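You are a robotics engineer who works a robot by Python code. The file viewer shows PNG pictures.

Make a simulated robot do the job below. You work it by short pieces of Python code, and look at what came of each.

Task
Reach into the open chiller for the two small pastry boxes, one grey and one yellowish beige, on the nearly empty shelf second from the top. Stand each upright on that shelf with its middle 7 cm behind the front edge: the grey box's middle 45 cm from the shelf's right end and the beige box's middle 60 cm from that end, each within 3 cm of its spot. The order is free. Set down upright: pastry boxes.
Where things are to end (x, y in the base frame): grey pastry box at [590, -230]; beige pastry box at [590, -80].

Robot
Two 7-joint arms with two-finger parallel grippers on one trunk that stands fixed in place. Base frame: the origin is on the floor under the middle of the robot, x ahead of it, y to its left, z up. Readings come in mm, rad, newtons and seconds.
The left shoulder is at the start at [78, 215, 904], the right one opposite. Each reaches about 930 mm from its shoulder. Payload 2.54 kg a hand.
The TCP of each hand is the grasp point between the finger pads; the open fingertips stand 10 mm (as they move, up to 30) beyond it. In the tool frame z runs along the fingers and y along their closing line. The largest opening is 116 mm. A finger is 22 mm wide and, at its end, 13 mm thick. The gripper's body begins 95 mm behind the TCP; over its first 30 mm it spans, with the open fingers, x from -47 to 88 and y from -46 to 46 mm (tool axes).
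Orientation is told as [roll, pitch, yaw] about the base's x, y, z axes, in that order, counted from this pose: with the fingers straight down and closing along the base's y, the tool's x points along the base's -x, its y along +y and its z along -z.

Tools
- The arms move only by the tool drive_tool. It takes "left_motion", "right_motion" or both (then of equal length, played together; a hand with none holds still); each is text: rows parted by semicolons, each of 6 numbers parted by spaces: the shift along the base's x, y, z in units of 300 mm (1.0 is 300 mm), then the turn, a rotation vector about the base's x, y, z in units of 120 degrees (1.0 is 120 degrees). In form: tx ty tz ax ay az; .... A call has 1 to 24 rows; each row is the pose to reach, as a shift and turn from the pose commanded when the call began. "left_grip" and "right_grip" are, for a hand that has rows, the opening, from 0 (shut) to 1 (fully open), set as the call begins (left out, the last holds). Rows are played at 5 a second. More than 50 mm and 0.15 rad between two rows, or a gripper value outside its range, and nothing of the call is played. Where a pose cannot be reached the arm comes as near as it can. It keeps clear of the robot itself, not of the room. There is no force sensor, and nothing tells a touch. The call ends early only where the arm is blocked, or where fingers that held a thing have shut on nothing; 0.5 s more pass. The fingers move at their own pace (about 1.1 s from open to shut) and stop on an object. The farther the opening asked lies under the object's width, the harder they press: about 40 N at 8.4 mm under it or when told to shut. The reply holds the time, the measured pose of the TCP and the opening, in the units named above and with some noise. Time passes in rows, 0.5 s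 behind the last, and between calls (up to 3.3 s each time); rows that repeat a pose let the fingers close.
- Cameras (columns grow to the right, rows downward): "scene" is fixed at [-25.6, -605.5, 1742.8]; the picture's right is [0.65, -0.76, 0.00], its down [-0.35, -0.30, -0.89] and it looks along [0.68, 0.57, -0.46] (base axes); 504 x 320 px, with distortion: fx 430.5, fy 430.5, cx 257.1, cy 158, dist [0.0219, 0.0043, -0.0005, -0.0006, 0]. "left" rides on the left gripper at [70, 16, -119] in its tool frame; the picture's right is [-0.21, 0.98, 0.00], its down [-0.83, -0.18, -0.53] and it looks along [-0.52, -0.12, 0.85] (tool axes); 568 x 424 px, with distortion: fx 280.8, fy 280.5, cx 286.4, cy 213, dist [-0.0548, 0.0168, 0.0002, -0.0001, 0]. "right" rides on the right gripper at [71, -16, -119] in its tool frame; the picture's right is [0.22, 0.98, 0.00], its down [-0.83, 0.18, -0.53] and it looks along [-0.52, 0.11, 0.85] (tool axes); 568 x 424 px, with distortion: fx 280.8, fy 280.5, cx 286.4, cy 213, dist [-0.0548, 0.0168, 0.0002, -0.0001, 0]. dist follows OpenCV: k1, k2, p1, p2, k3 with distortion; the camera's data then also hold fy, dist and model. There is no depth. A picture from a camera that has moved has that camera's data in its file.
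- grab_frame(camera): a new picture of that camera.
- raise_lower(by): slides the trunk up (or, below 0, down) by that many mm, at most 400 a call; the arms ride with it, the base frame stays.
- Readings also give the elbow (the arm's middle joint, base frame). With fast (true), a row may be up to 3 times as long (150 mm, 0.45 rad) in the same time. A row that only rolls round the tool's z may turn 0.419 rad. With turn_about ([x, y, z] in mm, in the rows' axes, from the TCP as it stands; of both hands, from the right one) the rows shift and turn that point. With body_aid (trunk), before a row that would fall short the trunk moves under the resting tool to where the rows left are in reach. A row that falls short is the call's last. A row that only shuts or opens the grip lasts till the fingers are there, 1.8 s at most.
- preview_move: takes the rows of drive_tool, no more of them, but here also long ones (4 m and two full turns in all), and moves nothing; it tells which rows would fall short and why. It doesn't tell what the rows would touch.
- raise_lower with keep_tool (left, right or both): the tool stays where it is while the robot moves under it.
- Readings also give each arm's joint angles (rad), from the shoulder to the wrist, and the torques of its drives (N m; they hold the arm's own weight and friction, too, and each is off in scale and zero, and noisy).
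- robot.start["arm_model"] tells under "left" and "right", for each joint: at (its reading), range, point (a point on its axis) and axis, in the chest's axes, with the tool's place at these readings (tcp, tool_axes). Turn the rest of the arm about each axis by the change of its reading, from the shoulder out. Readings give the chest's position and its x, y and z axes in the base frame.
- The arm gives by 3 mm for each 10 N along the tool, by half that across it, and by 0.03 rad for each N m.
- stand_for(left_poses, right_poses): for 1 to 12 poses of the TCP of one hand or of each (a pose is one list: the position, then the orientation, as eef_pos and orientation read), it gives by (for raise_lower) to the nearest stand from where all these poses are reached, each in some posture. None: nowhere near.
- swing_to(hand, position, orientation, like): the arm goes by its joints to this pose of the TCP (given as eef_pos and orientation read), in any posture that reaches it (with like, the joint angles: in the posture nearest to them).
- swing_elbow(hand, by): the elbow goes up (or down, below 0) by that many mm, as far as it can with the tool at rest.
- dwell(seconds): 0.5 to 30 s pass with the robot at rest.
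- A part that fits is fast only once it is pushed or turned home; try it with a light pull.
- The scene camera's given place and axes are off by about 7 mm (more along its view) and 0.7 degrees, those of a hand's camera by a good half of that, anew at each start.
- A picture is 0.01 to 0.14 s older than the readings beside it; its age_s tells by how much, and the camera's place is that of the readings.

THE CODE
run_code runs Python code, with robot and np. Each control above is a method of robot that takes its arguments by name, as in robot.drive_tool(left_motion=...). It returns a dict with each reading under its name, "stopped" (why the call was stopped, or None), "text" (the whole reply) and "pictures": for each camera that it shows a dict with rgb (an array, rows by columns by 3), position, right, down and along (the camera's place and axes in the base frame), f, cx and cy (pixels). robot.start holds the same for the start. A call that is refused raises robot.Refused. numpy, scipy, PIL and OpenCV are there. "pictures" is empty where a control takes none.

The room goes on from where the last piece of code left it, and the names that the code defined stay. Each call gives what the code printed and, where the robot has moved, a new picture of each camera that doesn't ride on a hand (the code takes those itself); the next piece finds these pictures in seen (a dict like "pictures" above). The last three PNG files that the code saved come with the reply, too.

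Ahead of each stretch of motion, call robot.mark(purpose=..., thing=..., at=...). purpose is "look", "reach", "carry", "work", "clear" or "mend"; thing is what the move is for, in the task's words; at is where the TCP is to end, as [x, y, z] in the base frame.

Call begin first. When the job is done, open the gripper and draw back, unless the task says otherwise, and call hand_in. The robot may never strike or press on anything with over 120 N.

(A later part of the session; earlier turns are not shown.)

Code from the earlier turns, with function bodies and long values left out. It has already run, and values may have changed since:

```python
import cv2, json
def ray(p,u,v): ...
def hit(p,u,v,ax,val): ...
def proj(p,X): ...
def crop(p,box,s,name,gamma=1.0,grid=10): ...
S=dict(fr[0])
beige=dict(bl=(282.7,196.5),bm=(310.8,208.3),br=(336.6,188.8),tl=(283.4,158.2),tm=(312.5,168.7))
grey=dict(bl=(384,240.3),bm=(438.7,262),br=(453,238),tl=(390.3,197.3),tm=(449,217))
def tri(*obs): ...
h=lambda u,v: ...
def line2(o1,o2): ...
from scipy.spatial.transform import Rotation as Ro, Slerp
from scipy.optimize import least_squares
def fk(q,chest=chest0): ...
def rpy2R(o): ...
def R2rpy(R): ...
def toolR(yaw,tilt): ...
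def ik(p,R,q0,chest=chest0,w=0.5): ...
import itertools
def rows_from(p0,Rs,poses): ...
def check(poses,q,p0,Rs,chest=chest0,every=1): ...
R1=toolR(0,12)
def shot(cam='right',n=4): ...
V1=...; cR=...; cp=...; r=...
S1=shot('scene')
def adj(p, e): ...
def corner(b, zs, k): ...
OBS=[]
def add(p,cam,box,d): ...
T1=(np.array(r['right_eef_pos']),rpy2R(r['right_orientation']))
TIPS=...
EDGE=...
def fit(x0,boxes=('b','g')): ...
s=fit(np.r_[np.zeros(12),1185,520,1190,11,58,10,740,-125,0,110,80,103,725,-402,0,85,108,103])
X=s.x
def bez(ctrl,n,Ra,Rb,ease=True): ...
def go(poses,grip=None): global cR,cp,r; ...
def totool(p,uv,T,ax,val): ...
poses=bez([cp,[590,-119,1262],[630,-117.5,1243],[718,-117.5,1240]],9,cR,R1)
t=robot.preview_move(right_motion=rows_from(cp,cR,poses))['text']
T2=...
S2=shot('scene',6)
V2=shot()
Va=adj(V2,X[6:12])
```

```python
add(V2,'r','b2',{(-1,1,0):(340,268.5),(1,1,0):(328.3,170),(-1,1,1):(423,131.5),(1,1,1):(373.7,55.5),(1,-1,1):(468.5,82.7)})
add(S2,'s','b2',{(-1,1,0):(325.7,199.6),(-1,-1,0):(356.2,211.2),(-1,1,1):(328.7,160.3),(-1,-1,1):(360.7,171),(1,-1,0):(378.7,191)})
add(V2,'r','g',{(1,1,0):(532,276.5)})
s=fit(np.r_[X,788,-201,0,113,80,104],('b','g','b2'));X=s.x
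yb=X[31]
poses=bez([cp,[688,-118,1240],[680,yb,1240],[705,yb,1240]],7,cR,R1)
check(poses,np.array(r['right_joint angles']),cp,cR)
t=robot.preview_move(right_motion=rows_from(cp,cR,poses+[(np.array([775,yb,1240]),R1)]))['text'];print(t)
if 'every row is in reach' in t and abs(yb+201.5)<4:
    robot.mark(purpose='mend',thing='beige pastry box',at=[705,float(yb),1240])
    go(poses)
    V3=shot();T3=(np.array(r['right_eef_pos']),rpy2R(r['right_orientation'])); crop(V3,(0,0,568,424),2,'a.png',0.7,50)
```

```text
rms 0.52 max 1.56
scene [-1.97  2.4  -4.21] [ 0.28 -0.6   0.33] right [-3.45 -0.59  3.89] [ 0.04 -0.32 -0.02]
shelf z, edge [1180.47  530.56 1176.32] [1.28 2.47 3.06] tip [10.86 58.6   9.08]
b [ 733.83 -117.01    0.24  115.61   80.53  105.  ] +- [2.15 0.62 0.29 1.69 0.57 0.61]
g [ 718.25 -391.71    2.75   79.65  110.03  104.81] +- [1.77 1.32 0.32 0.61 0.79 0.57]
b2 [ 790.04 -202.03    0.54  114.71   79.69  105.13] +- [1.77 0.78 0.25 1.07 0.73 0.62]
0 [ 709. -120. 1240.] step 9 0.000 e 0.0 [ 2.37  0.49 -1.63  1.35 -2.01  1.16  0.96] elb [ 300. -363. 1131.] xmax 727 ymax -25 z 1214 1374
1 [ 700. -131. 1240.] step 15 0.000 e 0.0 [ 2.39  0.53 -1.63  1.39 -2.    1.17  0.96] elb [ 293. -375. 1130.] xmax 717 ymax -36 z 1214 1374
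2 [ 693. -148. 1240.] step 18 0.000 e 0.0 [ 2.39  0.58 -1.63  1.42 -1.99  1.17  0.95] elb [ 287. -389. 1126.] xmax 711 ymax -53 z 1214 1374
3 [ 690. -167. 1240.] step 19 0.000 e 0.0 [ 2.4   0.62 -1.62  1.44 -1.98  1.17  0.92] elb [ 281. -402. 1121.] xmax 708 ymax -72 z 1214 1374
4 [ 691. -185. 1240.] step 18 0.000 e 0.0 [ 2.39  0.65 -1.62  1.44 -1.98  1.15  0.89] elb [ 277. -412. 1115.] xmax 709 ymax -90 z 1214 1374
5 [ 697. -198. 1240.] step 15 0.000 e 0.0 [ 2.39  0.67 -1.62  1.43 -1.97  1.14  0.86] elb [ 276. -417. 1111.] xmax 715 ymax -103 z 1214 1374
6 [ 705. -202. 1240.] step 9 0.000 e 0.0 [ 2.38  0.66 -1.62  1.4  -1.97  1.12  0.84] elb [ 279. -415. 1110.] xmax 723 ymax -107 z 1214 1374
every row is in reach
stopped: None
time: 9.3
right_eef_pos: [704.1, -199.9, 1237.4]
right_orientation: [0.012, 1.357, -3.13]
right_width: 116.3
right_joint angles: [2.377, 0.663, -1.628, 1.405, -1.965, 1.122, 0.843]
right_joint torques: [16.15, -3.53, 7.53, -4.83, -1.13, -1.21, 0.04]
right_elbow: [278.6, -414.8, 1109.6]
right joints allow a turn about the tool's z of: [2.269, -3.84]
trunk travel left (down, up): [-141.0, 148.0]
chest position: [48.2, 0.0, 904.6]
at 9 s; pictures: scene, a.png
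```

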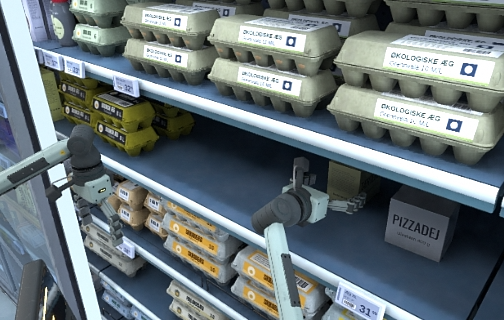

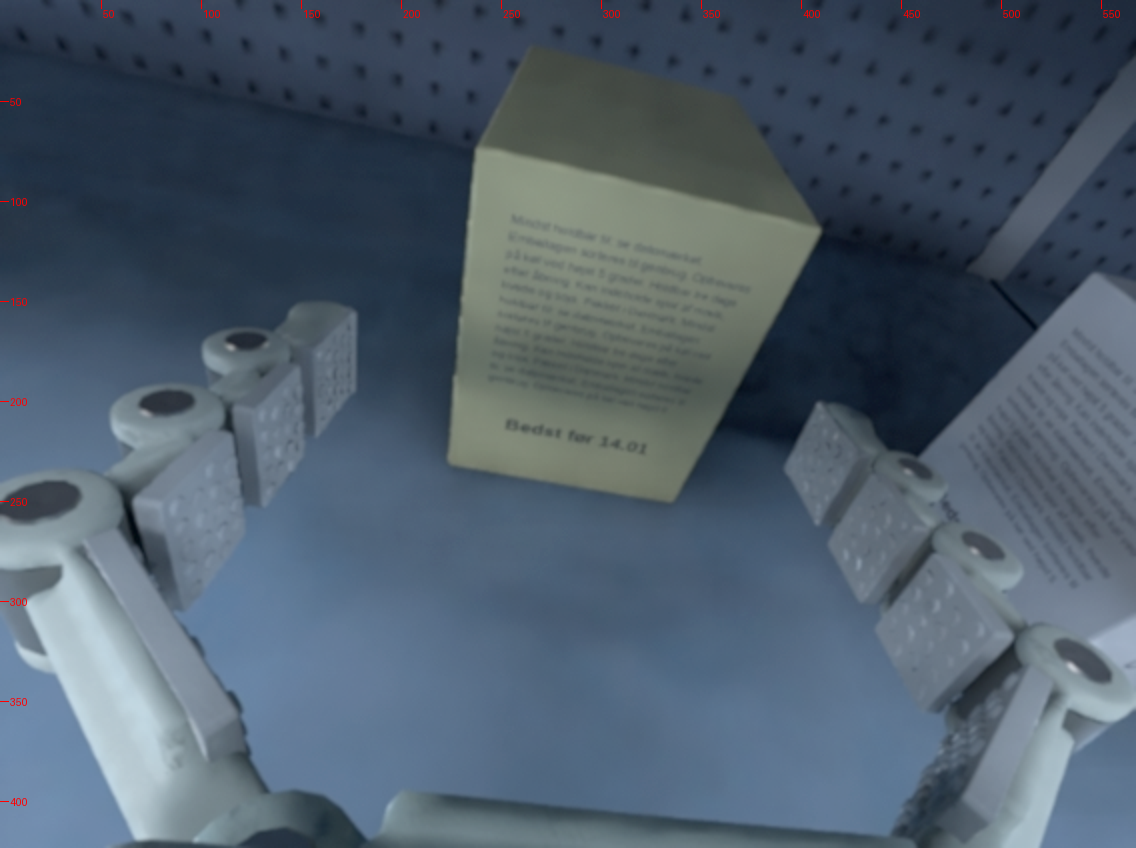

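```python
add(V3,'r','b2',{(-1,1,0):h(448,463),(-1,-1,0):h(674,503),(-1,1,1):h(476,146),(-1,-1,1):h(822,230),(1,1,1):h(530,45),(1,-1,1):h(735,97)})
add(V3,'r','g',{(1,1,1):h(1097,272)})
s=fit(X,('b','g','b2'));X=s.x
tgt=np.array([X[30]-16,X[31],1241])
poses=bez([cp,tgt],5,cR,R1)
check(poses,np.array(r['right_joint angles']),cp,cR)
if np.abs(s.fun).max()<4:
    robot.mark(purpose='reach',thing='beige pastry box',at=tgt.round().tolist())
    go(poses)
    V4=shot();T4=(np.array(r['right_eef_pos']),rpy2R(r['right_orientation'])); crop(V4,(0,0,568,424),2,'a.png',0.7,50)
```

```text
rms 1.12 max 5.17
scene [-2.15  2.64 -5.46] [ 0.23 -0.58  0.49] right [-3.76 -0.99  3.46] [-0.15 -0.24  0.43]
shelf z, edge [1178.94  530.67 1174.49] [1.05 2.43 2.95] tip [10.89 58.7   8.94]
b [ 734.32 -118.07   -0.29  114.92   80.85  106.12] +- [1.86 0.53 0.27 1.61 0.5  0.44]
g [ 716.54 -393.04    2.55   79.26  110.26  104.57] +- [1.63 0.83 0.31 0.57 0.72 0.36]
b2 [ 789.6  -202.94   -0.13  116.09   79.94  105.17] +- [1.54 0.41 0.16 0.7  0.28 0.39]
0 [ 715. -202. 1240.] step 10 0.000 e 0.0 [ 2.37  0.65 -1.63  1.37 -1.97  1.1   0.83] elb [ 283. -411. 1111.] xmax 733 ymax -107 z 1214 1374
1 [ 730. -202. 1240.] step 16 0.000 e 0.0 [ 2.35  0.62 -1.63  1.31 -1.96  1.08  0.8 ] elb [ 291. -402. 1110.] xmax 748 ymax -107 z 1214 1374
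2 [ 748. -203. 1241.] step 18 0.000 e 0.0 [ 2.33  0.59 -1.63  1.24 -1.96  1.05  0.77] elb [ 299. -392. 1110.] xmax 766 ymax -108 z 1214 1375
3 [ 764. -203. 1241.] step 16 0.000 e 0.0 [ 2.31  0.55 -1.63  1.17 -1.95  1.02  0.74] elb [ 307. -382. 1110.] xmax 782 ymax -108 z 1215 1375
4 [ 774. -203. 1241.] step 10 0.000 e 0.0 [ 2.3   0.53 -1.63  1.13 -1.95  1.    0.72] elb [ 312. -376. 1109.] xmax 791 ymax -108 z 1215 1375
at 9 s; pictures: none, as the robot has not moved
```

```python
for i in range(3):
    p=robot.grab_frame(camera='right')['pictures']['right'];print(p['position'],p['right']*100,p['along']*100)
print(V3['position'],V3['right']*100,V3['along']*100)
for p,c,b,k,uv in OBS[-7:]:
    i=('b','g','b2').index(b);print(b,k,proj(adj(p,X[6:12]),corner(X[18+6*i:24+6*i],X[12],k))[0]-uv)
robot.mark(purpose='reach',thing='beige pastry box',at=tgt.round().tolist())
go(poses)
V4=shot();T4=(np.array(r['right_eef_pos']),rpy2R(r['right_orientation'])); crop(V4,(0,0,568,424),2,'a.png',0.7,50)
```

```text
[ 602.8 -183.8 1330.9] [  4.59 -97.6   21.26] [ 71.53 -11.65 -68.91]
[ 602.8 -183.8 1330.9] [  4.59 -97.6   21.26] [ 71.53 -11.65 -68.91]
[ 602.8 -183.8 1330.9] [  4.59 -97.6   21.26] [ 71.53 -11.65 -68.91]
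[ 602.8 -183.8 1330.9] [  4.59 -97.6   21.26] [ 71.53 -11.65 -68.91]
b2 (-1, 1, 0) [ 0.85 -0.13]
b2 (-1, -1, 0) [-0.01 -1.07]
b2 (-1, 1, 1) [ 0.31 -0.8 ]
b2 (-1, -1, 1) [ 0.27 -1.91]
b2 (1, 1, 1) [ 0.71 -1.95]
b2 (1, -1, 1) [ 1.21 -1.58]
g (1, 1, 1) [ 0.18 -1.28]
stopped: None
time: 10.7
right_eef_pos: [773.0, -200.8, 1240.6]
right_orientation: [0.011, 1.357, -3.129]
right_width: 116.3
right_joint angles: [2.288, 0.525, -1.618, 1.119, -1.955, 1.014, 0.716]
right_joint torques: [19.24, -2.43, 6.61, -4.23, -0.93, -1.37, 0.0]
right_elbow: [313.7, -371.6, 1111.3]
right joints allow a turn about the tool's z of: [2.443, -3.665]
trunk travel left (down, up): [-141.0, 148.0]
chest position: [48.0, 0.0, 904.6]
at 11 s; pictures: scene, a.png
```

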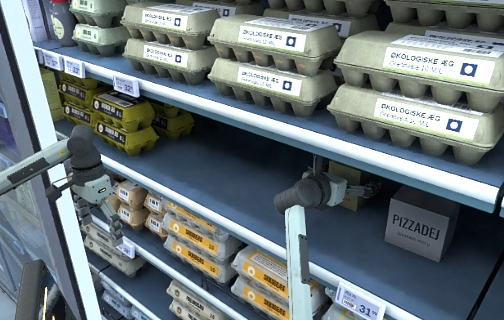

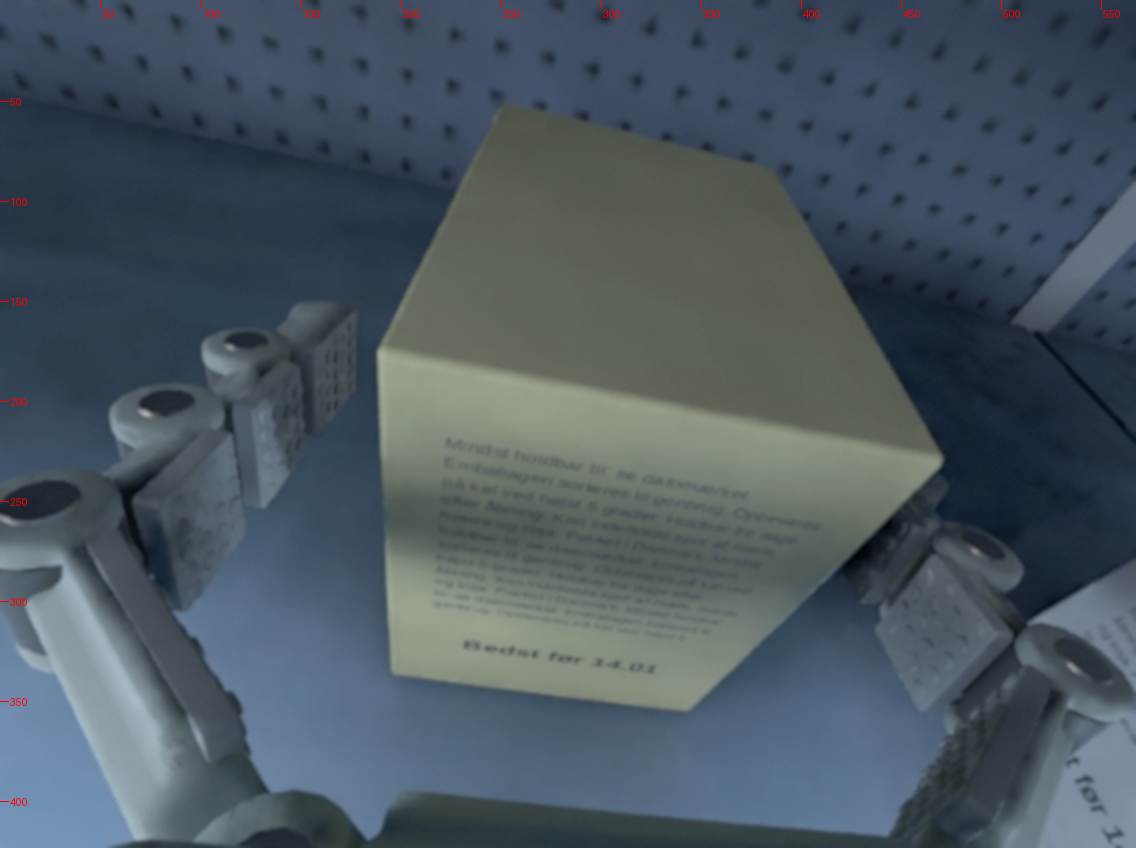

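```python
go([(cp,cR)],grip=72.5/116)
V5=shot();T5=(np.array(r['right_eef_pos']),rpy2R(r['right_orientation'])); crop(V5,(0,0,568,424),2,'a.png',0.7,50)
```

```text
stopped: None
time: 12.3
right_eef_pos: [773.5, -201.0, 1240.9]
right_orientation: [0.013, 1.359, -3.129]
right_width: 78.9
right_joint angles: [2.288, 0.524, -1.618, 1.117, -1.958, 1.012, 0.719]
right_joint torques: [18.99, -3.75, 7.37, -4.13, -0.54, -1.04, -0.14]
right_elbow: [317.1, -372.2, 1110.6]
right joints allow a turn about the tool's z of: [2.443, -3.665]
trunk travel left (down, up): [-141.0, 148.0]
chest position: [48.1, 0.0, 904.6]
at 12 s; pictures: scene, a.png
```

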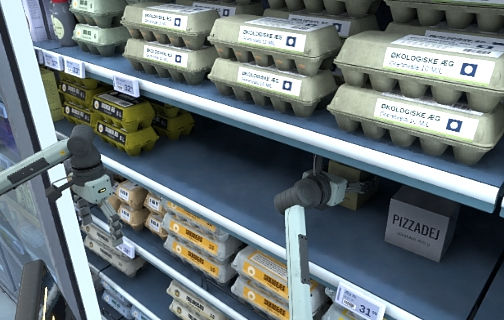

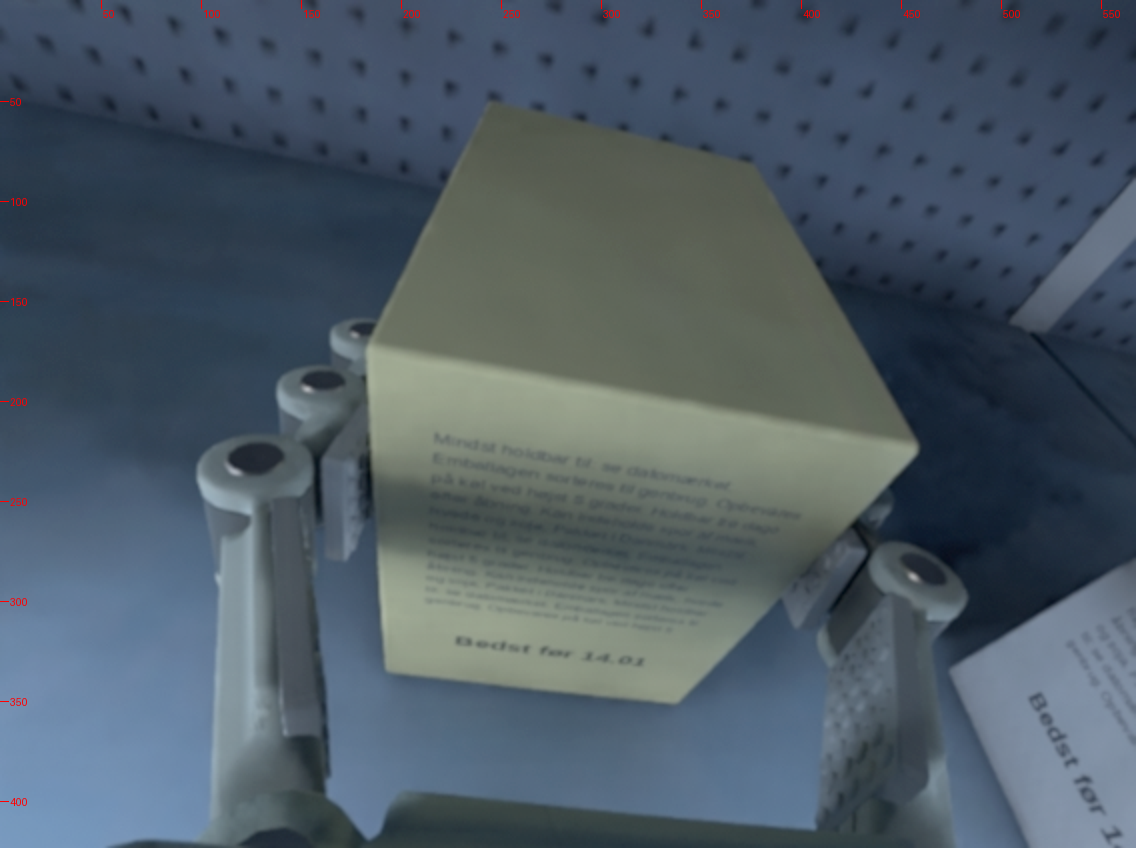

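```python
def fitbox(p,d,b0,dims=None,zs=None):
    def f(x):
        b=np.r_[x[:3],dims]
        return np.concatenate([proj(p,corner(b,x[3],k))[0]-uv for k,uv in d.items()])
    s=least_squares(f,np.r_[b0,1180]);print('box x,y,yaw,z',s.x*[1,1,57.3,1],'res',np.abs(s.fun).max().round(1));return s.x
dimB=[115,80,105]
b4=fitbox(adj(V4,X[6:12]),{(-1,1,0):h(391,673),(-1,-1,0):h(691,712),(-1,1,1):h(378,347),(-1,-1,1):h(945,459),(1,1,1):h(503,104),(1,-1,1):h(773,169)},[790,-203,0],dimB)
b5=fitbox(adj(V5,X[6:12]),{(-1,1,0):h(385,671),(-1,-1,0):h(679,704),(-1,1,1):h(367,343),(-1,-1,1):h(920,447),(1,1,1):h(490,100),(1,-1,1):h(754,163)},[790,-203,0],dimB)
off=b5[:2]-T5[0][:2];print(off)
tgt=np.array([590-off[0],-80-off[1],1241.0])
poses=bez([cp,cp+[0,0,38],tgt+[0,0,38],tgt],13,cR,R1)
check(poses,np.array(r['right_joint angles']),cp,cR)
t=robot.preview_move(right_motion=rows_from(cp,cR,poses))['text'];print(t)
if 'every row is in reach' in t and np.linalg.norm(off)<26:
    robot.mark(purpose='carry',thing='beige pastry box',at=tgt.round().tolist())
    go(poses)
    V6=shot();T6=(np.array(r['right_eef_pos']),rpy2R(r['right_orientation'])); crop(V6,(0,0,568,424),2,'a.png',0.7,50)
```

```text
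box x,y,yaw,z [ 788.9  -202.49   -0.15 1180.11] res 1.5
box x,y,yaw,z [ 791.01 -200.84    0.65 1179.46] res 2.0
[17.51  0.16]
0 [ 770. -200. 1250.] step 10 0.000 e 0.0 [ 2.3   0.52 -1.61  1.11 -1.95  1.02  0.71] elb [ 313. -372. 1112.] xmax 787 ymax -105 z 1224 1384
1 [ 758. -194. 1257.] step 15 0.000 e 0.0 [ 2.32  0.52 -1.61  1.13 -1.94  1.05  0.72] elb [ 309. -372. 1116.] xmax 776 ymax -99 z 1231 1391
2 [ 743. -184. 1262.] step 19 0.000 e 0.0 [ 2.34  0.52 -1.61  1.17 -1.95  1.08  0.75] elb [ 303. -373. 1121.] xmax 761 ymax -89 z 1236 1396
3 [ 725. -173. 1266.] step 22 0.000 e 0.0 [ 2.37  0.53 -1.6   1.23 -1.95  1.12  0.79] elb [ 297. -376. 1126.] xmax 743 ymax -78 z 1240 1400
4 [ 705. -161. 1268.] step 24 0.000 e 0.0 [ 2.39  0.54 -1.6   1.29 -1.95  1.16  0.84] elb [ 290. -378. 1131.] xmax 723 ymax -66 z 1242 1402
5 [ 684. -148. 1269.] step 25 0.000 e 0.0 [ 2.42  0.54 -1.6   1.35 -1.95  1.2   0.88] elb [ 283. -380. 1136.] xmax 702 ymax -53 z 1243 1403
6 [ 662. -135. 1269.] step 25 0.000 e 0.0 [ 2.45  0.55 -1.59  1.41 -1.95  1.25  0.93] elb [ 277. -380. 1141.] xmax 680 ymax -40 z 1243 1403
7 [ 641. -122. 1268.] step 25 0.000 e 0.0 [ 2.47  0.55 -1.58  1.47 -1.95  1.29  0.98] elb [ 271. -381. 1146.] xmax 659 ymax -27 z 1242 1402
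8 [ 621. -110. 1266.] step 24 0.000 e 0.0 [ 2.49  0.55 -1.58  1.52 -1.94  1.33  1.02] elb [ 265. -380. 1150.] xmax 639 ymax -15 z 1240 1400
9 [ 603.  -99. 1262.] step 22 0.000 e 0.0 [ 2.51  0.54 -1.57  1.57 -1.93  1.36  1.07] elb [ 260. -379. 1154.] xmax 621 ymax -4 z 1236 1386
10 [ 588.  -89. 1257.] step 19 0.000 e 0.0 [ 2.53  0.54 -1.56  1.62 -1.93  1.39  1.11] elb [ 257. -379. 1157.] xmax 605 ymax 6 z 1239 1380
11 [ 577.  -83. 1250.] step 15 0.000 e 0.0 [ 2.54  0.54 -1.56  1.66 -1.93  1.41  1.14] elb [ 254. -379. 1159.] xmax 594 ymax 12 z 1232 1373
12 [ 572.  -80. 1241.] step 10 0.000 e 0.0 [ 2.53  0.55 -1.56  1.69 -1.93  1.42  1.17] elb [ 254. -381. 1157.] xmax 590 ymax 15 z 1223 1364
every row is in reach
stopped: None
time: 15.3
right_eef_pos: [573.7, -79.9, 1240.8]
right_orientation: [0.013, 1.359, -3.129]
right_width: 78.9
right_joint angles: [2.545, 0.548, -1.578, 1.688, -1.927, 1.407, 1.169]
right_joint torques: [12.34, -0.58, 6.35, -7.38, -1.89, -0.78, 0.09]
right_elbow: [253.5, -378.5, 1156.5]
right joints allow a turn about the tool's z of: [1.92, -4.189]
trunk travel left (down, up): [-141.0, 148.0]
chest position: [48.1, 0.0, 904.8]
at 15 s; pictures: scene, a.png
```

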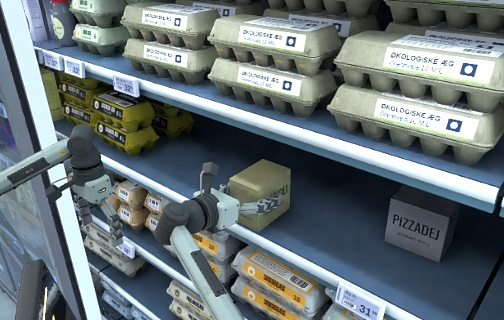

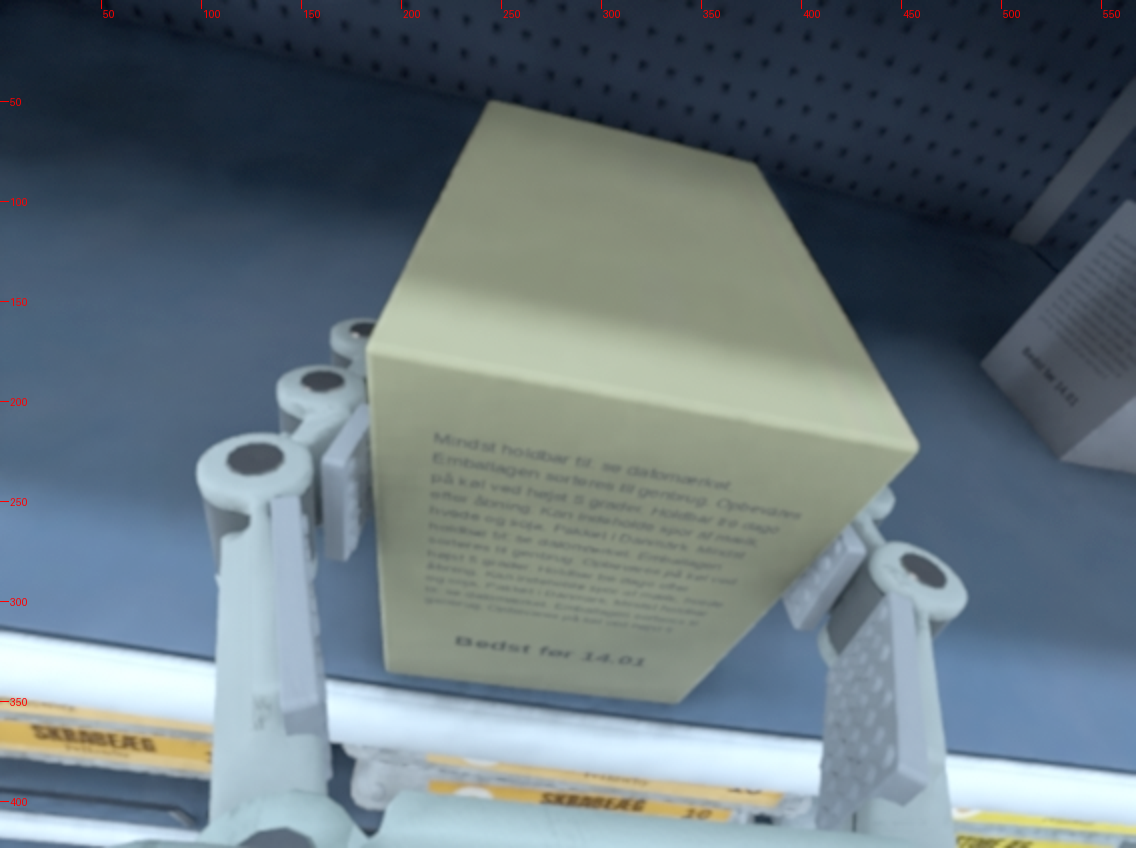

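```python
Va=adj(V6,X[6:12])
print('edge',hit(Va,*h(500,695),2,1180),hit(Va,*h(100,641),2,1180),'grey',hit(Va,*h(1062,459),2,1180),hit(Va,*h(982,363),2,1180),corner(X[24:30],1180,(-1,1,0)),corner(X[24:30],1180,(1,1,0)))
from scipy.interpolate import CubicSpline
def thru(pts,n,Ra,Rb):
    pts=np.array(pts,float);u=np.r_[0,np.cumsum(np.linalg.norm(np.diff(pts,axis=0),axis=1))]
    from scipy.interpolate import PchipInterpolator
    cs=PchipInterpolator(u/u[-1],pts);rv=Ro.from_matrix(Rb@Ra.T).as_rotvec();out=[]
    for v in np.arange(1,n+1)/n:
        e=0.5*v+0.5*(3*v*v-2*v**3);out.append((cs(e),Ro.from_rotvec(rv*e).as_matrix()@Ra))
    return out
gy=2.6;Rg=toolR(gy,12);gd=np.array([np.cos(np.radians(gy)),np.sin(np.radians(gy)),0])
pre=np.array([717,-392.5,1241])-gd*85
poses=thru([cp,[530,-80.5,1243],[500,-98,1246],[490,-160,1250],[502,-250,1252],[540,-345,1250],[590,-390,1244],pre],18,cR,Rg)
check(poses,np.array(r['right_joint angles']),cp,cR)
t=robot.preview_move(right_motion=rows_from(cp,cR,poses))['text'];print(t)
if 'every row is in reach' in t:
    robot.mark(purpose='clear',thing='beige pastry box',at=[500,-98,1246])
    go([(cp,cR)],grip=1.0)
    if r['right_width']>112:
        robot.mark(purpose='reach',thing='grey pastry box',at=pre.round().tolist())
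        go(poses)
    V7=shot(n=8);T7=(np.array(r['right_eef_pos']),rpy2R(r['right_orientation'])); crop(V7,(0,0,568,424),2,'a.png',0.7,50)
```

```text
edge [ 528.48  -70.01 1180.  ] [ 528.15   29.67 1180.  ] grey [ 673.52 -340.19 1180.  ] [ 752.13 -335.53 1180.  ] [ 674.5  -339.73 1180.  ] [ 753.68 -336.2  1180.  ]
0 [ 557.  -80. 1241.] step 15 0.001 e 0.0 [ 2.56  0.56 -1.57  1.72 -1.91  1.43  1.19] elb [ 246. -385. 1161.] xmax 575 ymax 15 z 1224 1278
1 [ 540.  -80. 1242.] step 18 0.002 e 0.0 [ 2.59  0.57 -1.55  1.76 -1.89  1.46  1.2 ] elb [ 239. -388. 1163.] xmax 558 ymax 15 z 1225 1270
2 [ 519.  -83. 1244.] step 21 0.002 e 0.0 [ 2.61  0.59 -1.53  1.8  -1.86  1.49  1.21] elb [ 230. -394. 1164.] xmax 537 ymax 12 z 1226 1272
3 [ 500.  -98. 1246.] step 24 0.002 e 0.0 [ 2.64  0.64 -1.51  1.84 -1.83  1.51  1.19] elb [ 219. -408. 1160.] xmax 518 ymax -3 z 1228 1258
4 [ 494. -121. 1248.] step 24 0.003 e 0.0 [ 2.65  0.7  -1.5   1.86 -1.81  1.51  1.16] elb [ 211. -426. 1151.] xmax 512 ymax -26 z 1230 1259
5 [ 490. -151. 1250.] step 31 0.003 e 0.0 [ 2.65  0.78 -1.49  1.88 -1.79  1.5   1.1 ] elb [ 202. -447. 1136.] xmax 509 ymax -56 z 1232 1261
6 [ 491. -180. 1251.] step 30 0.003 e 0.0 [ 2.64  0.85 -1.49  1.89 -1.78  1.49  1.03] elb [ 194. -466. 1120.] xmax 510 ymax -86 z 1233 1262
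7 [ 495. -211. 1252.] step 31 0.003 e 0.0 [ 2.64  0.92 -1.49  1.88 -1.78  1.47  0.96] elb [ 187. -482. 1103.] xmax 514 ymax -116 z 1234 1263
8 [ 500. -241. 1252.] step 31 0.003 e 0.0 [ 2.62  0.98 -1.49  1.87 -1.77  1.44  0.88] elb [ 181. -496. 1087.] xmax 520 ymax -147 z 1234 1264
9 [ 507. -271. 1252.] step 31 0.003 e 0.0 [ 2.61  1.04 -1.49  1.85 -1.76  1.41  0.8 ] elb [ 175. -507. 1072.] xmax 527 ymax -177 z 1234 1263
10 [ 517. -300. 1251.] step 31 0.003 e 0.0 [ 2.59  1.09 -1.49  1.81 -1.76  1.38  0.72] elb [ 171. -516. 1058.] xmax 537 ymax -206 z 1234 1279
11 [ 530. -328. 1251.] step 30 0.003 e 0.0 [ 2.57  1.12 -1.5   1.77 -1.75  1.34  0.65] elb [ 169. -522. 1047.] xmax 550 ymax -233 z 1233 1278
12 [ 544. -350. 1250.] step 27 0.003 e 0.0 [ 2.55  1.14 -1.5   1.72 -1.74  1.3   0.58] elb [ 168. -525. 1040.] xmax 564 ymax -256 z 1232 1277
13 [ 561. -371. 1247.] step 28 0.003 e 0.0 [ 2.52  1.15 -1.51  1.66 -1.74  1.26  0.51] elb [ 170. -527. 1035.] xmax 582 ymax -277 z 1230 1284
14 [ 581. -386. 1245.] step 25 0.002 e 0.0 [ 2.49  1.15 -1.52  1.6  -1.73  1.21  0.46] elb [ 175. -526. 1033.] xmax 602 ymax -292 z 1227 1368
15 [ 599. -392. 1243.] step 20 0.002 e 0.0 [ 2.47  1.13 -1.53  1.55 -1.73  1.17  0.43] elb [ 182. -523. 1035.] xmax 620 ymax -298 z 1217 1367
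16 [ 617. -395. 1242.] step 18 0.002 e 0.0 [ 2.44  1.11 -1.54  1.51 -1.73  1.14  0.41] elb [ 190. -519. 1038.] xmax 638 ymax -302 z 1216 1376
17 [ 632. -396. 1241.] step 15 0.001 e 0.0 [ 2.42  1.08 -1.54  1.47 -1.73  1.11  0.4 ] elb [ 197. -515. 1041.] xmax 653 ymax -303 z 1215 1375
every row is in reach
stopped: None
time: 16.3
right_eef_pos: [575.3, -80.4, 1240.6]
right_orientation: [0.013, 1.36, -3.129]
right_width: 115.6
right_joint angles: [2.543, 0.55, -1.58, 1.691, -1.929, 1.405, 1.169]
right_joint torques: [12.71, -0.86, 5.93, -6.97, -1.46, -0.8, -0.02]
right_elbow: [252.0, -381.0, 1159.3]
right joints allow a turn about the tool's z of: [1.92, -4.189]
trunk travel left (down, up): [-141.0, 148.0]
chest position: [48.1, 0.0, 904.7]
stopped: None
time: 20.4
right_eef_pos: [633.2, -396.0, 1241.3]
right_orientation: [0.007, 1.359, -3.087]
right_width: 115.6
right_joint angles: [2.424, 1.08, -1.548, 1.464, -1.731, 1.11, 0.396]
right_joint torques: [12.25, -9.11, 7.22, -3.04, -0.58, -1.64, 0.05]
right_elbow: [199.9, -512.9, 1040.0]
right joints allow a turn about the tool's z of: [2.618, -3.316]
trunk travel left (down, up): [-141.0, 148.0]
chest position: [48.1, -0.1, 905.1]
at 20 s; pictures: scene, a.png
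```

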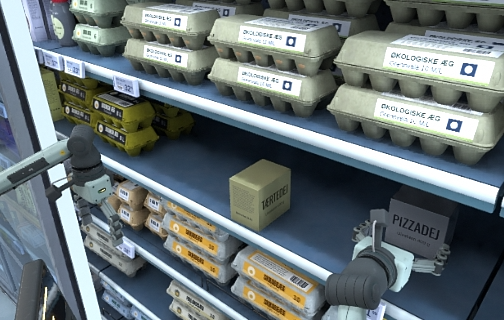

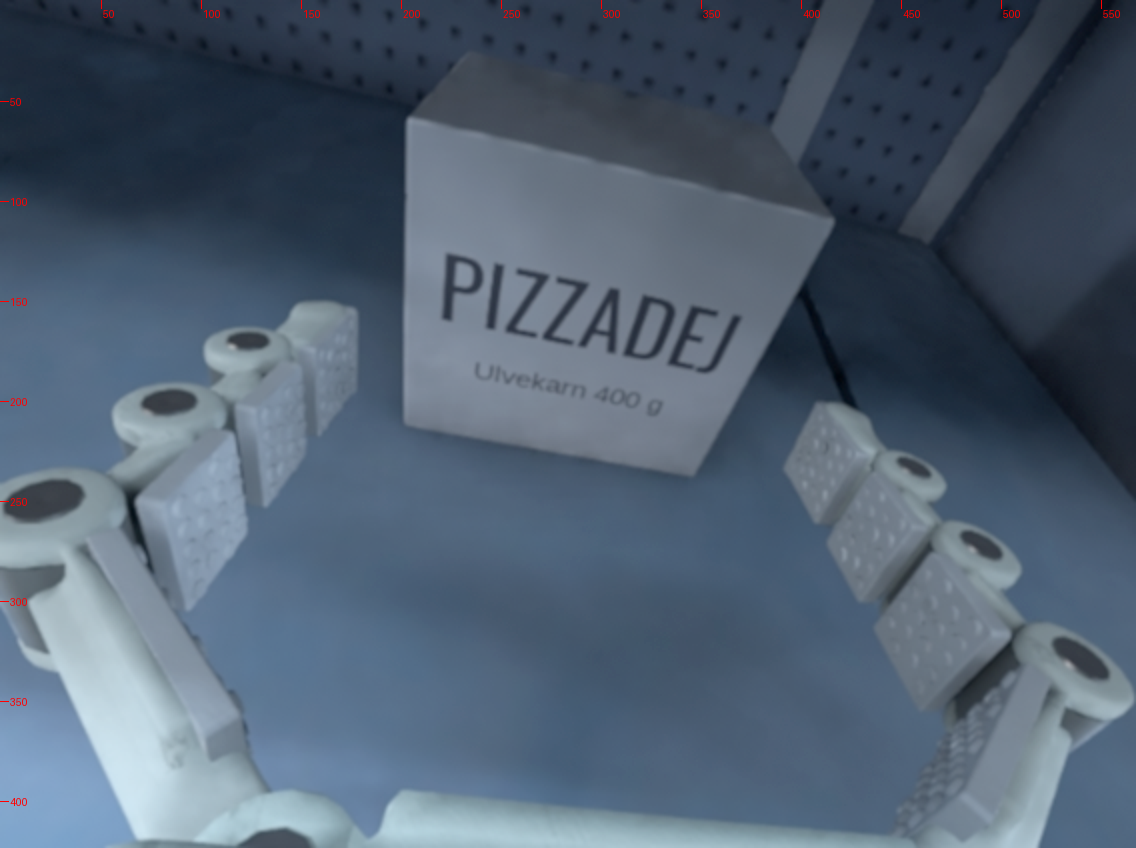

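```python
from scipy.ndimage import map_coordinates, gaussian_filter
def edge_line(p,a,b,lo=.12,hi=.88,w=3.5):
    a,b=np.array(a,float),np.array(b,float);d=b-a;Ln=np.linalg.norm(d);d/=Ln;n=np.array([-d[1],d[0]])
    img=gaussian_filter(p['rgb'].astype(float),(.7,.7,0));pts=[]
    o=np.arange(-w,w+.01,.25)
    for t in np.arange(lo*Ln,hi*Ln,1.5):
        q=a+d*t+o[:,None]*n
        v=np.array([map_coordinates(img[...,c],[q[:,1],q[:,0]],order=1) for c in range(3)])
        g=np.linalg.norm(np.gradient(v,axis=1),axis=0);ww=np.clip(g-.5*g.max(),0,None)
        pts.append(a+d*t+n*(ww@o)/ww.sum())
    return np.array(pts)
def refine(p,d):
    K=np.array([[p['f'],0,p['cx']],[0,p['fy'],p['cy']],[0,0,1]]);D=np.array(p['dist']);lines={k:[] for k in d}
    for k1,k2 in itertools.combinations(d,2):
        if sum(x!=y for x,y in zip(k1,k2))==1:
            pts=cv2.undistortPoints(edge_line(p,d[k1],d[k2])[:,None],K,D)[:,0]
            vx,vy,x,y=cv2.fitLine((pts*300).astype(np.float32),cv2.DIST_HUBER,0,.001,.001).ravel()
            l=(np.array([-vy,vx]),(-vy*x+vx*y)/300);lines[k1].append(l);lines[k2].append(l)
    out={}
    for k,ls in lines.items():
        if len(ls)<2: out[k]=d[k];continue
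        xy=np.linalg.lstsq(np.array([l[0] for l in ls],float),np.array([l[1] for l in ls],float),rcond=None)[0]
        out[k]=cv2.projectPoints(np.array([[*xy,1.]]),np.zeros(3),np.zeros(3),K,D)[0][0,0]
    return out
g7=refine(V7,{(-1,1,0):h(403,423),(-1,-1,0):h(694,477),(-1,1,1):h(406,118),(-1,-1,1):h(836,220),(1,1,1):h(468,52),(1,-1,1):h(768,123)})
c4=refine(V4,{(-1,1,0):h(391,673),(-1,-1,0):h(691,712),(-1,1,1):h(378,347),(-1,-1,1):h(945,459),(1,1,1):h(503,104),(1,-1,1):h(773,169)})
c5=refine(V5,{(-1,1,0):h(385,671),(-1,-1,0):h(679,704),(-1,1,1):h(367,343),(-1,-1,1):h(920,447),(1,1,1):h(490,100),(1,-1,1):h(754,163)})
c3=refine(V3,{(-1,1,0):h(448,463),(-1,-1,0):h(674,503),(-1,1,1):h(476,146),(-1,-1,1):h(822,230),(1,1,1):h(530,45),(1,-1,1):h(735,97)})
print(g7);print(c5)
for V,T in ((V1,T1),(V2,T2),(V3,T3),(V4,T4),(V5,T5),(V6,T6),(V7,T7)):
    print(T[1].T@(V['position']-T[0]),T[1].T@V['right']*100,T[1].T@V['along']*100)
S3=shot('scene',6);crop(S3,(215,150,305,245),10,'b.png',0.6);crop(V7,(185,15,435,250),4,'a.png',0.6)
```

```text
{(-1, 1, 0): array([201.08, 211.9 ]), (-1, -1, 0): array([346.3 , 237.83]), (-1, 1, 1): array([203.26,  58.02]), (-1, -1, 1): array([417.62, 109.49]), (1, 1, 1): array([233.89,  24.69]), (1, -1, 1): array([384.01,  63.23])}
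{(-1, 1, 0): array([191.97, 335.27]), (-1, -1, 0): array([338.31, 351.48]), (-1, 1, 1): array([182.76, 171.82]), (-1, -1, 1): array([460.3 , 223.18]), (1, 1, 1): array([243.93,  49.44]), (1, -1, 1): array([376.86,  81.62])}
[  69.64  -14.85 -119.94] [21.53 97.66  0.04] [-52.1   11.46  84.59]
[  69.8   -16.58 -118.52] [21.47 97.67 -0.12] [-52.01  11.52  84.63]
[  69.92  -15.85 -118.84] [21.51 97.65  0.04] [-52.19  11.46  84.53]
[  70.45  -16.87 -117.8 ] [21.57 97.65 -0.03] [-52.04  11.53  84.62]
[  70.29  -15.93 -118.11] [21.4  97.69 -0.39] [-52.01  11.71  84.6 ]
[  70.77  -16.13 -119.65] [21.48 97.67  0.05] [-52.09  11.42  84.59]
[  70.16  -16.81 -118.6 ] [21.39 97.69 -0.37] [-52.03  11.71  84.6 ]
at 20 s; pictures: b.png, a.png
```

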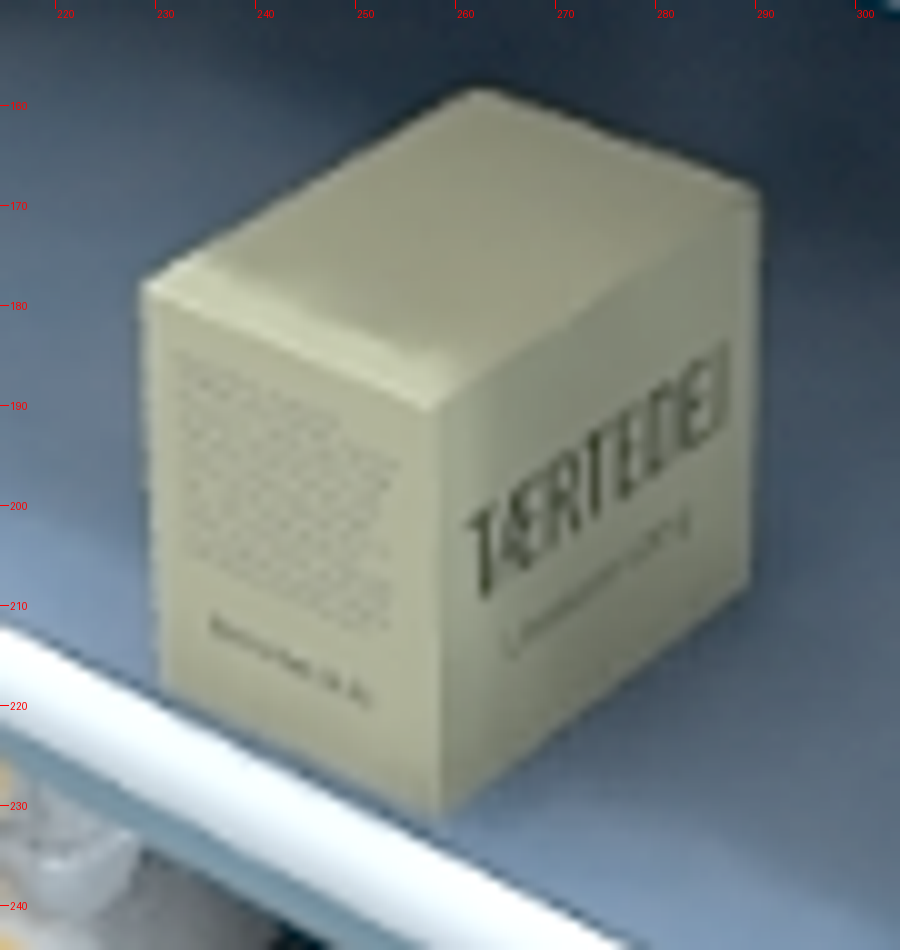

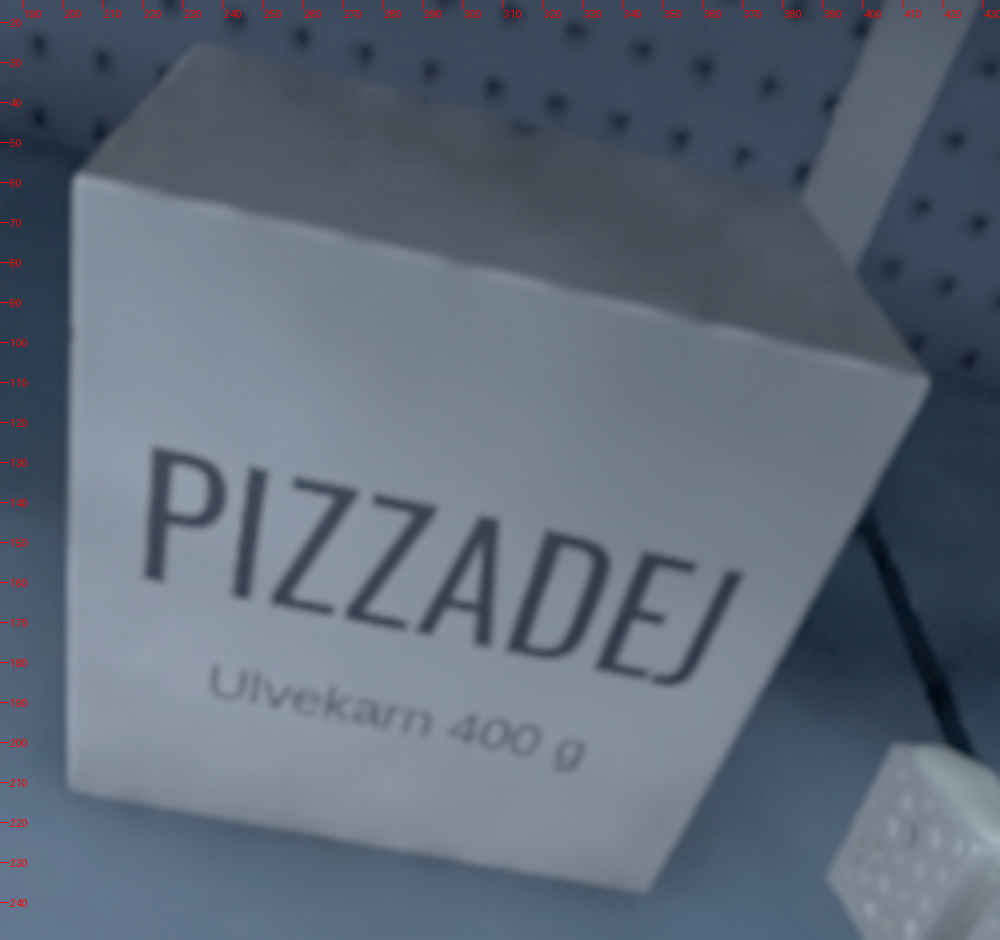

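```python
OBS=[o for o in OBS if not (o[0] is V3 and o[2]=='b2')]
add(V3,'r','b2',c3);add(V4,'r','b2',c4);add(V5,'r','b3',c5);add(V7,'r','g',g7)
add(V6,'r','b4',c5);add(V6,'r','g',{(-1,1,0):h(1062,459),(1,1,0):h(982,363),(1,1,1):h(1128,200)});add(V5,'r','g',{(1,1,0):h(949,667)})
s3={(-1,-1,0):(258.6,231.8),(1,-1,0):(289.4,208.3),(-1,1,1):(228.3,177.8),(-1,-1,1):(257.7,190.3),(1,1,1):(262,157.7),(1,-1,1):(290.8,168.3),(-1,1,0):(230.3,218.3)}
add(S3,'s','b4',s3)
VS=[V1,V2,V3,V4,V5,V6,V7];TS=[T1,T2,T3,T4,T5,T6,T7]
camp=np.mean([T[1].T@(V['position']-T[0]) for V,T in zip(VS,TS)],0)
camR=Ro.from_matrix([T[1].T@np.array([V['right'],V['down'],V['along']]).T for V,T in zip(VS,TS)]).mean().as_matrix()
def tool_of(V):
    R=np.array([V['right'],V['down'],V['along']]).T@camR.T;return V['position']-R@camp,R
def fit2(x0,boxes,VS):
    nb=len(boxes)
    def unpack(x):
        B={n:np.r_[x[24+3*i:27+3*i],x[18:21] if n[0]=='b' else x[21:24]] for i,n in enumerate(boxes)}
        ve=x[24+3*nb:].reshape(-1,6)
        N={id(V):adj(V,e) for V,e in zip(VS,ve)}
        C={k:adj(v,x[6:12]) for k,v in N.items()}
        return B,ve,N,C,adj(S,x[:6])
    def f(x):
        B,ve,N,C,Sa=unpack(x);zs=x[12];ex,ez=x[13:15];tip=x[15:18]
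        cam=lambda p,c:Sa if c=='s' else C[id(p)]
        res=[x[0:3]/np.array([4,4,7]),x[3:6]/0.008,x[6:9]/2.5,x[9:12]/0.005,(tip-[11,58.3,10])/np.array([1,.7,1.5]),(ve/[.7,.7,.7,.003,.003,.003]).ravel()]
        for p,c,b,k,uv in OBS: res.append((proj(cam(p,c),corner(B[b],zs,k))[0]-uv)/0.6)
        for p,c,T,k,uv in TIPS:
            T=tool_of(N[id(V1)]);res.append((proj(cam(p,c),T[0]+T[1]@(tip*[k[0],k[1],1]))[0]-uv)/1.0)
        for p,c,uv in EDGE: res.append([(hit(cam(p,c),*uv,2,ez)[0]-ex)/1.5])
        T=tool_of(N[id(V5)]);res.append([T[1][:,1]@(np.r_[B['b3'][:2],T[0][2]]-T[0])/.4,(x[19]-80.3)/.7])
        return np.concatenate(res)
    s=least_squares(f,x0,x_scale='jac',loss='soft_l1',f_scale=2,max_nfev=25);sd=np.sqrt(np.diag(np.linalg.inv(s.jac.T@s.jac)));x=s.x
    print('rms',np.sqrt(np.mean(s.fun**2)).round(2),'max',np.abs(s.fun).max().round(2))
    print('scene',x[:3],np.degrees(x[3:6]),'right',x[6:9],np.degrees(x[9:12]));print('shelf z, edge',x[12:15],sd[12:15],'tip',x[15:18],'dims',x[18:24],sd[18:24])
    for i,n in enumerate(boxes): print(n,x[24+3*i:27+3*i]*[1,1,57.3],sd[24+3*i:27+3*i]*[1,1,57.3])
    return x,unpack(x)
Y,(B,ve,N,C,Sa)=fit2(np.r_[X[:18],115,80,105,80,110,105,734,-117,0,717,-392,.04,790,-202,0,791,-201,0,591,-80,0,np.zeros(42)],['b','g','b2','b3','b4'],VS)
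T=tool_of(N[id(V7)]);print('tool',T[0],np.degrees(np.arctan2(T[1][0,1],-T[1][1,1])),T[1][2,1],'cmd',cp)
for k in [(-1,1,.57),(-1,-1,.57),(1,1,.57),(1,-1,.57)]: print(k,T[1].T@(corner(B['g'],Y[12],k)-T[0]))
```

```text
rms 0.62 max 1.92
scene [-2.03  1.15 -2.79] [ 0.16 -0.61  0.5 ] right [-3.1   0.64  3.92] [ 0.08 -0.09  0.06]
shelf z, edge [1180.59  529.14 1176.76] [1.11 2.58 2.77] tip [10.82 58.59  9.37] dims [114.94  78.95 104.24  79.5  109.29 104.1 ] [0.57 0.3  0.38 0.5  0.46 0.4 ]
b [ 731.17 -118.33    0.07] [1.89 0.63 0.29]
g [ 715.86 -392.14    2.53] [1.71 0.77 0.23]
b2 [ 787.76 -203.04    0.2 ] [1.75 0.51 0.19]
b3 [ 789.47 -200.68    1.11] [1.77 0.68 0.25]
b4 [588.16 -79.37   1.37] [1.7  0.61 0.19]
tool [ 633.17 -396.49 1241.12] 2.427036815394048 0.0021270201738234074 cmd [ 632.09 -396.36 1241.  ]
(-1, 1, 0.57) [  7.98 -55.42  42.23]
(-1, -1, 0.57) [ 7.79 53.87 42.47]
(1, 1, 0.57) [ 24.7  -55.57 119.95]
(1, -1, 0.57) [ 24.52  53.72 120.19]
at 20 s; pictures: none, as the robot has not moved
```

```python
gy=2.53;Rg=toolR(2.6,12);gd=np.array([np.cos(np.radians(gy)),np.sin(np.radians(gy)),0])
gc=np.r_[B['g'][:2],1241]
tgt=gc-gd*57
poses=bez([cp,tgt],3,cR,Rg)
robot.mark(purpose='reach',thing='grey pastry box',at=gc.round().tolist())
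go(poses)
V8=shot(n=8);T8=(np.array(r['right_eef_pos']),rpy2R(r['right_orientation'])); crop(V8,(0,0,568,424),2,'a.png',0.7,50)
keys=[(-1,1,0),(-1,-1,0),(-1,1,1),(-1,-1,1),(1,1,1),(1,-1,1)]
pred={k:proj(adj(V8,Y[6:12]),corner(B['g'],Y[12],k))[0] for k in keys}
g8=refine(V8,refine(V8,pred))
for k in keys: print(k,pred[k],g8[k])
b8=fitbox(adj(V8,Y[6:12]),g8,B['g'][:3],B['g'][3:]);T=tool_of(V8)
for k in [(-1,1,.57),(-1,-1,.57),(1,1,.57),(1,-1,.57)]: print(k,T[1].T@(corner(np.r_[b8[:3],B['g'][3:]],b8[3],k)-T[0]))
```

```text
stopped: None
time: 21.4
right_eef_pos: [657.3, -392.9, 1241.5]
right_orientation: [0.006, 1.363, -3.093]
right_width: 115.6
right_joint angles: [2.389, 1.031, -1.548, 1.393, -1.737, 1.072, 0.379]
right_joint torques: [12.92, -8.68, 7.26, -3.31, -0.57, -1.64, 0.01]
right_elbow: [212.8, -504.4, 1048.6]
right joints allow a turn about the tool's z of: [2.618, -3.316]
trunk travel left (down, up): [-141.0, 148.0]
chest position: [48.0, 0.0, 905.1]
(-1, 1, 0) [194.42 238.66] [192.42 239.07]
(-1, -1, 0) [352.5  265.18] [350.7  265.23]
(-1, 1, 1) [191.2   75.93] [187.95  76.53]
(-1, -1, 1) [437.01 133.34] [434.65 133.57]
(1, 1, 1) [229.33  33.4 ] [227.24  33.61]
(1, -1, 1) [394.8   75.11] [392.47  75.21]
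box x,y,yaw,z [ 715.55 -390.9     2.67 1180.26] res 0.3
(-1, 1, 0.57) [  2.37 -54.9   17.8 ]
(-1, -1, 0.57) [ 2.38 54.38 18.07]
(1, 1, 0.57) [ 18.96 -55.1   95.54]
(1, -1, 0.57) [18.97 54.18 95.82]
at 21 s; pictures: scene, a.png
```

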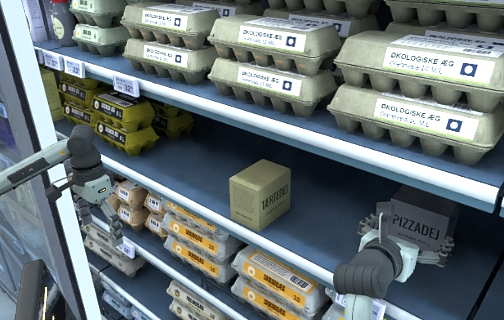

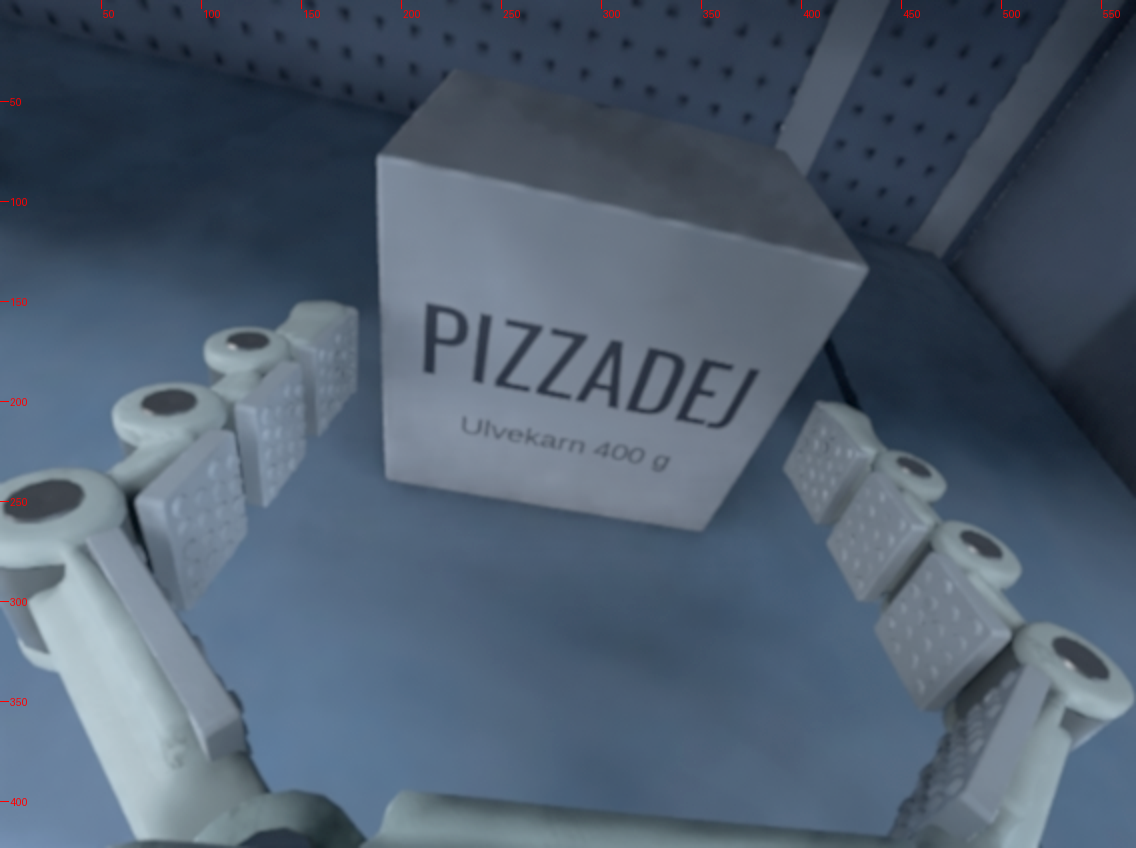

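```python
gd=np.array([np.cos(np.radians(2.7)),np.sin(np.radians(2.7)),0])
tgt=cp+gd*60
poses=bez([cp,tgt],6,cR,Rg)
check(poses,np.array(r['right_joint angles']),cp,cR)
go(poses)
V9=shot(n=6);T9=(np.array(r['right_eef_pos']),rpy2R(r['right_orientation'])); crop(V9,(0,0,568,424),2,'a.png',0.7,50)
pred={k:proj(adj(V9,Y[6:12]),corner(np.r_[b8[:3],B['g'][3:]],b8[3],k))[0] for k in keys}
g9=refine(V9,refine(V9,pred))
for k in keys: print(k,pred[k],g9[k])
b9=fitbox(adj(V9,Y[6:12]),g9,B['g'][:3],B['g'][3:]);T=tool_of(V9)
for k in [(-1,1,.57),(-1,-1,.57),(1,1,.57),(1,-1,.57)]: print(k,T[1].T@(corner(np.r_[b9[:3],B['g'][3:]],b9[3],k)-T[0]))
```

```text
0 [ 666. -394. 1241.] step 7 0.000 e 0.0 [ 2.38  1.02 -1.55  1.37 -1.73  1.06  0.37] elb [ 216. -503. 1049.] xmax 687 ymax -301 z 1215 1375
1 [ 676. -394. 1241.] step 11 0.000 e 0.0 [ 2.37  1.   -1.55  1.34 -1.73  1.04  0.36] elb [ 222. -499. 1051.] xmax 697 ymax -300 z 1215 1375
2 [ 689. -393. 1241.] step 13 0.000 e 0.0 [ 2.35  0.97 -1.55  1.3  -1.73  1.03  0.34] elb [ 230. -493. 1054.] xmax 710 ymax -299 z 1215 1375
3 [ 702. -393. 1241.] step 13 0.000 e 0.0 [ 2.34  0.94 -1.56  1.25 -1.73  1.01  0.33] elb [ 238. -487. 1057.] xmax 723 ymax -299 z 1215 1375
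4 [ 712. -392. 1241.] step 11 0.000 e 0.0 [ 2.33  0.92 -1.56  1.21 -1.72  0.99  0.31] elb [ 244. -482. 1060.] xmax 733 ymax -298 z 1215 1375
5 [ 719. -392. 1241.] step 7 0.000 e 0.0 [ 2.32  0.9  -1.56  1.19 -1.72  0.98  0.3 ] elb [ 248. -478. 1061.] xmax 740 ymax -298 z 1215 1375
stopped: None
time: 23.0
right_eef_pos: [720.9, -389.8, 1241.3]
right_orientation: [0.009, 1.359, -3.09]
right_width: 115.6
right_joint angles: [2.304, 0.901, -1.541, 1.183, -1.728, 0.986, 0.3]
right_joint torques: [16.13, -6.98, 7.02, -2.54, -0.42, -1.69, 0.06]
right_elbow: [249.3, -472.1, 1062.6]
right joints allow a turn about the tool's z of: [2.618, -3.316]
trunk travel left (down, up): [-141.0, 148.0]
chest position: [48.1, 0.1, 905.1]
(-1, 1, 0) [157.3  332.59] [158.35 332.55]
(-1, -1, 0) [362.57 359.02] [364.4  358.94]
(-1, 1, 1) [110.31 162.59] [112.27 161.12]
(-1, -1, 1) [503.51 238.41] [507.61 236.92]
(1, 1, 1) [198.75  64.03] [199.37  63.07]
(1, -1, 1) [421.36 117.28] [423.12 115.91]
box x,y,yaw,z [ 715.45 -391.52    2.84 1181.04] res 0.4
(-1, 1, 0.57) [-10.13 -54.68 -43.28]
(-1, -1, 0.57) [-10.23  54.6  -42.91]
(1, 1, 0.57) [  6.45 -54.92  34.46]
(1, -1, 0.57) [ 6.35 54.36 34.83]
at 23 s; pictures: scene, a.png
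```

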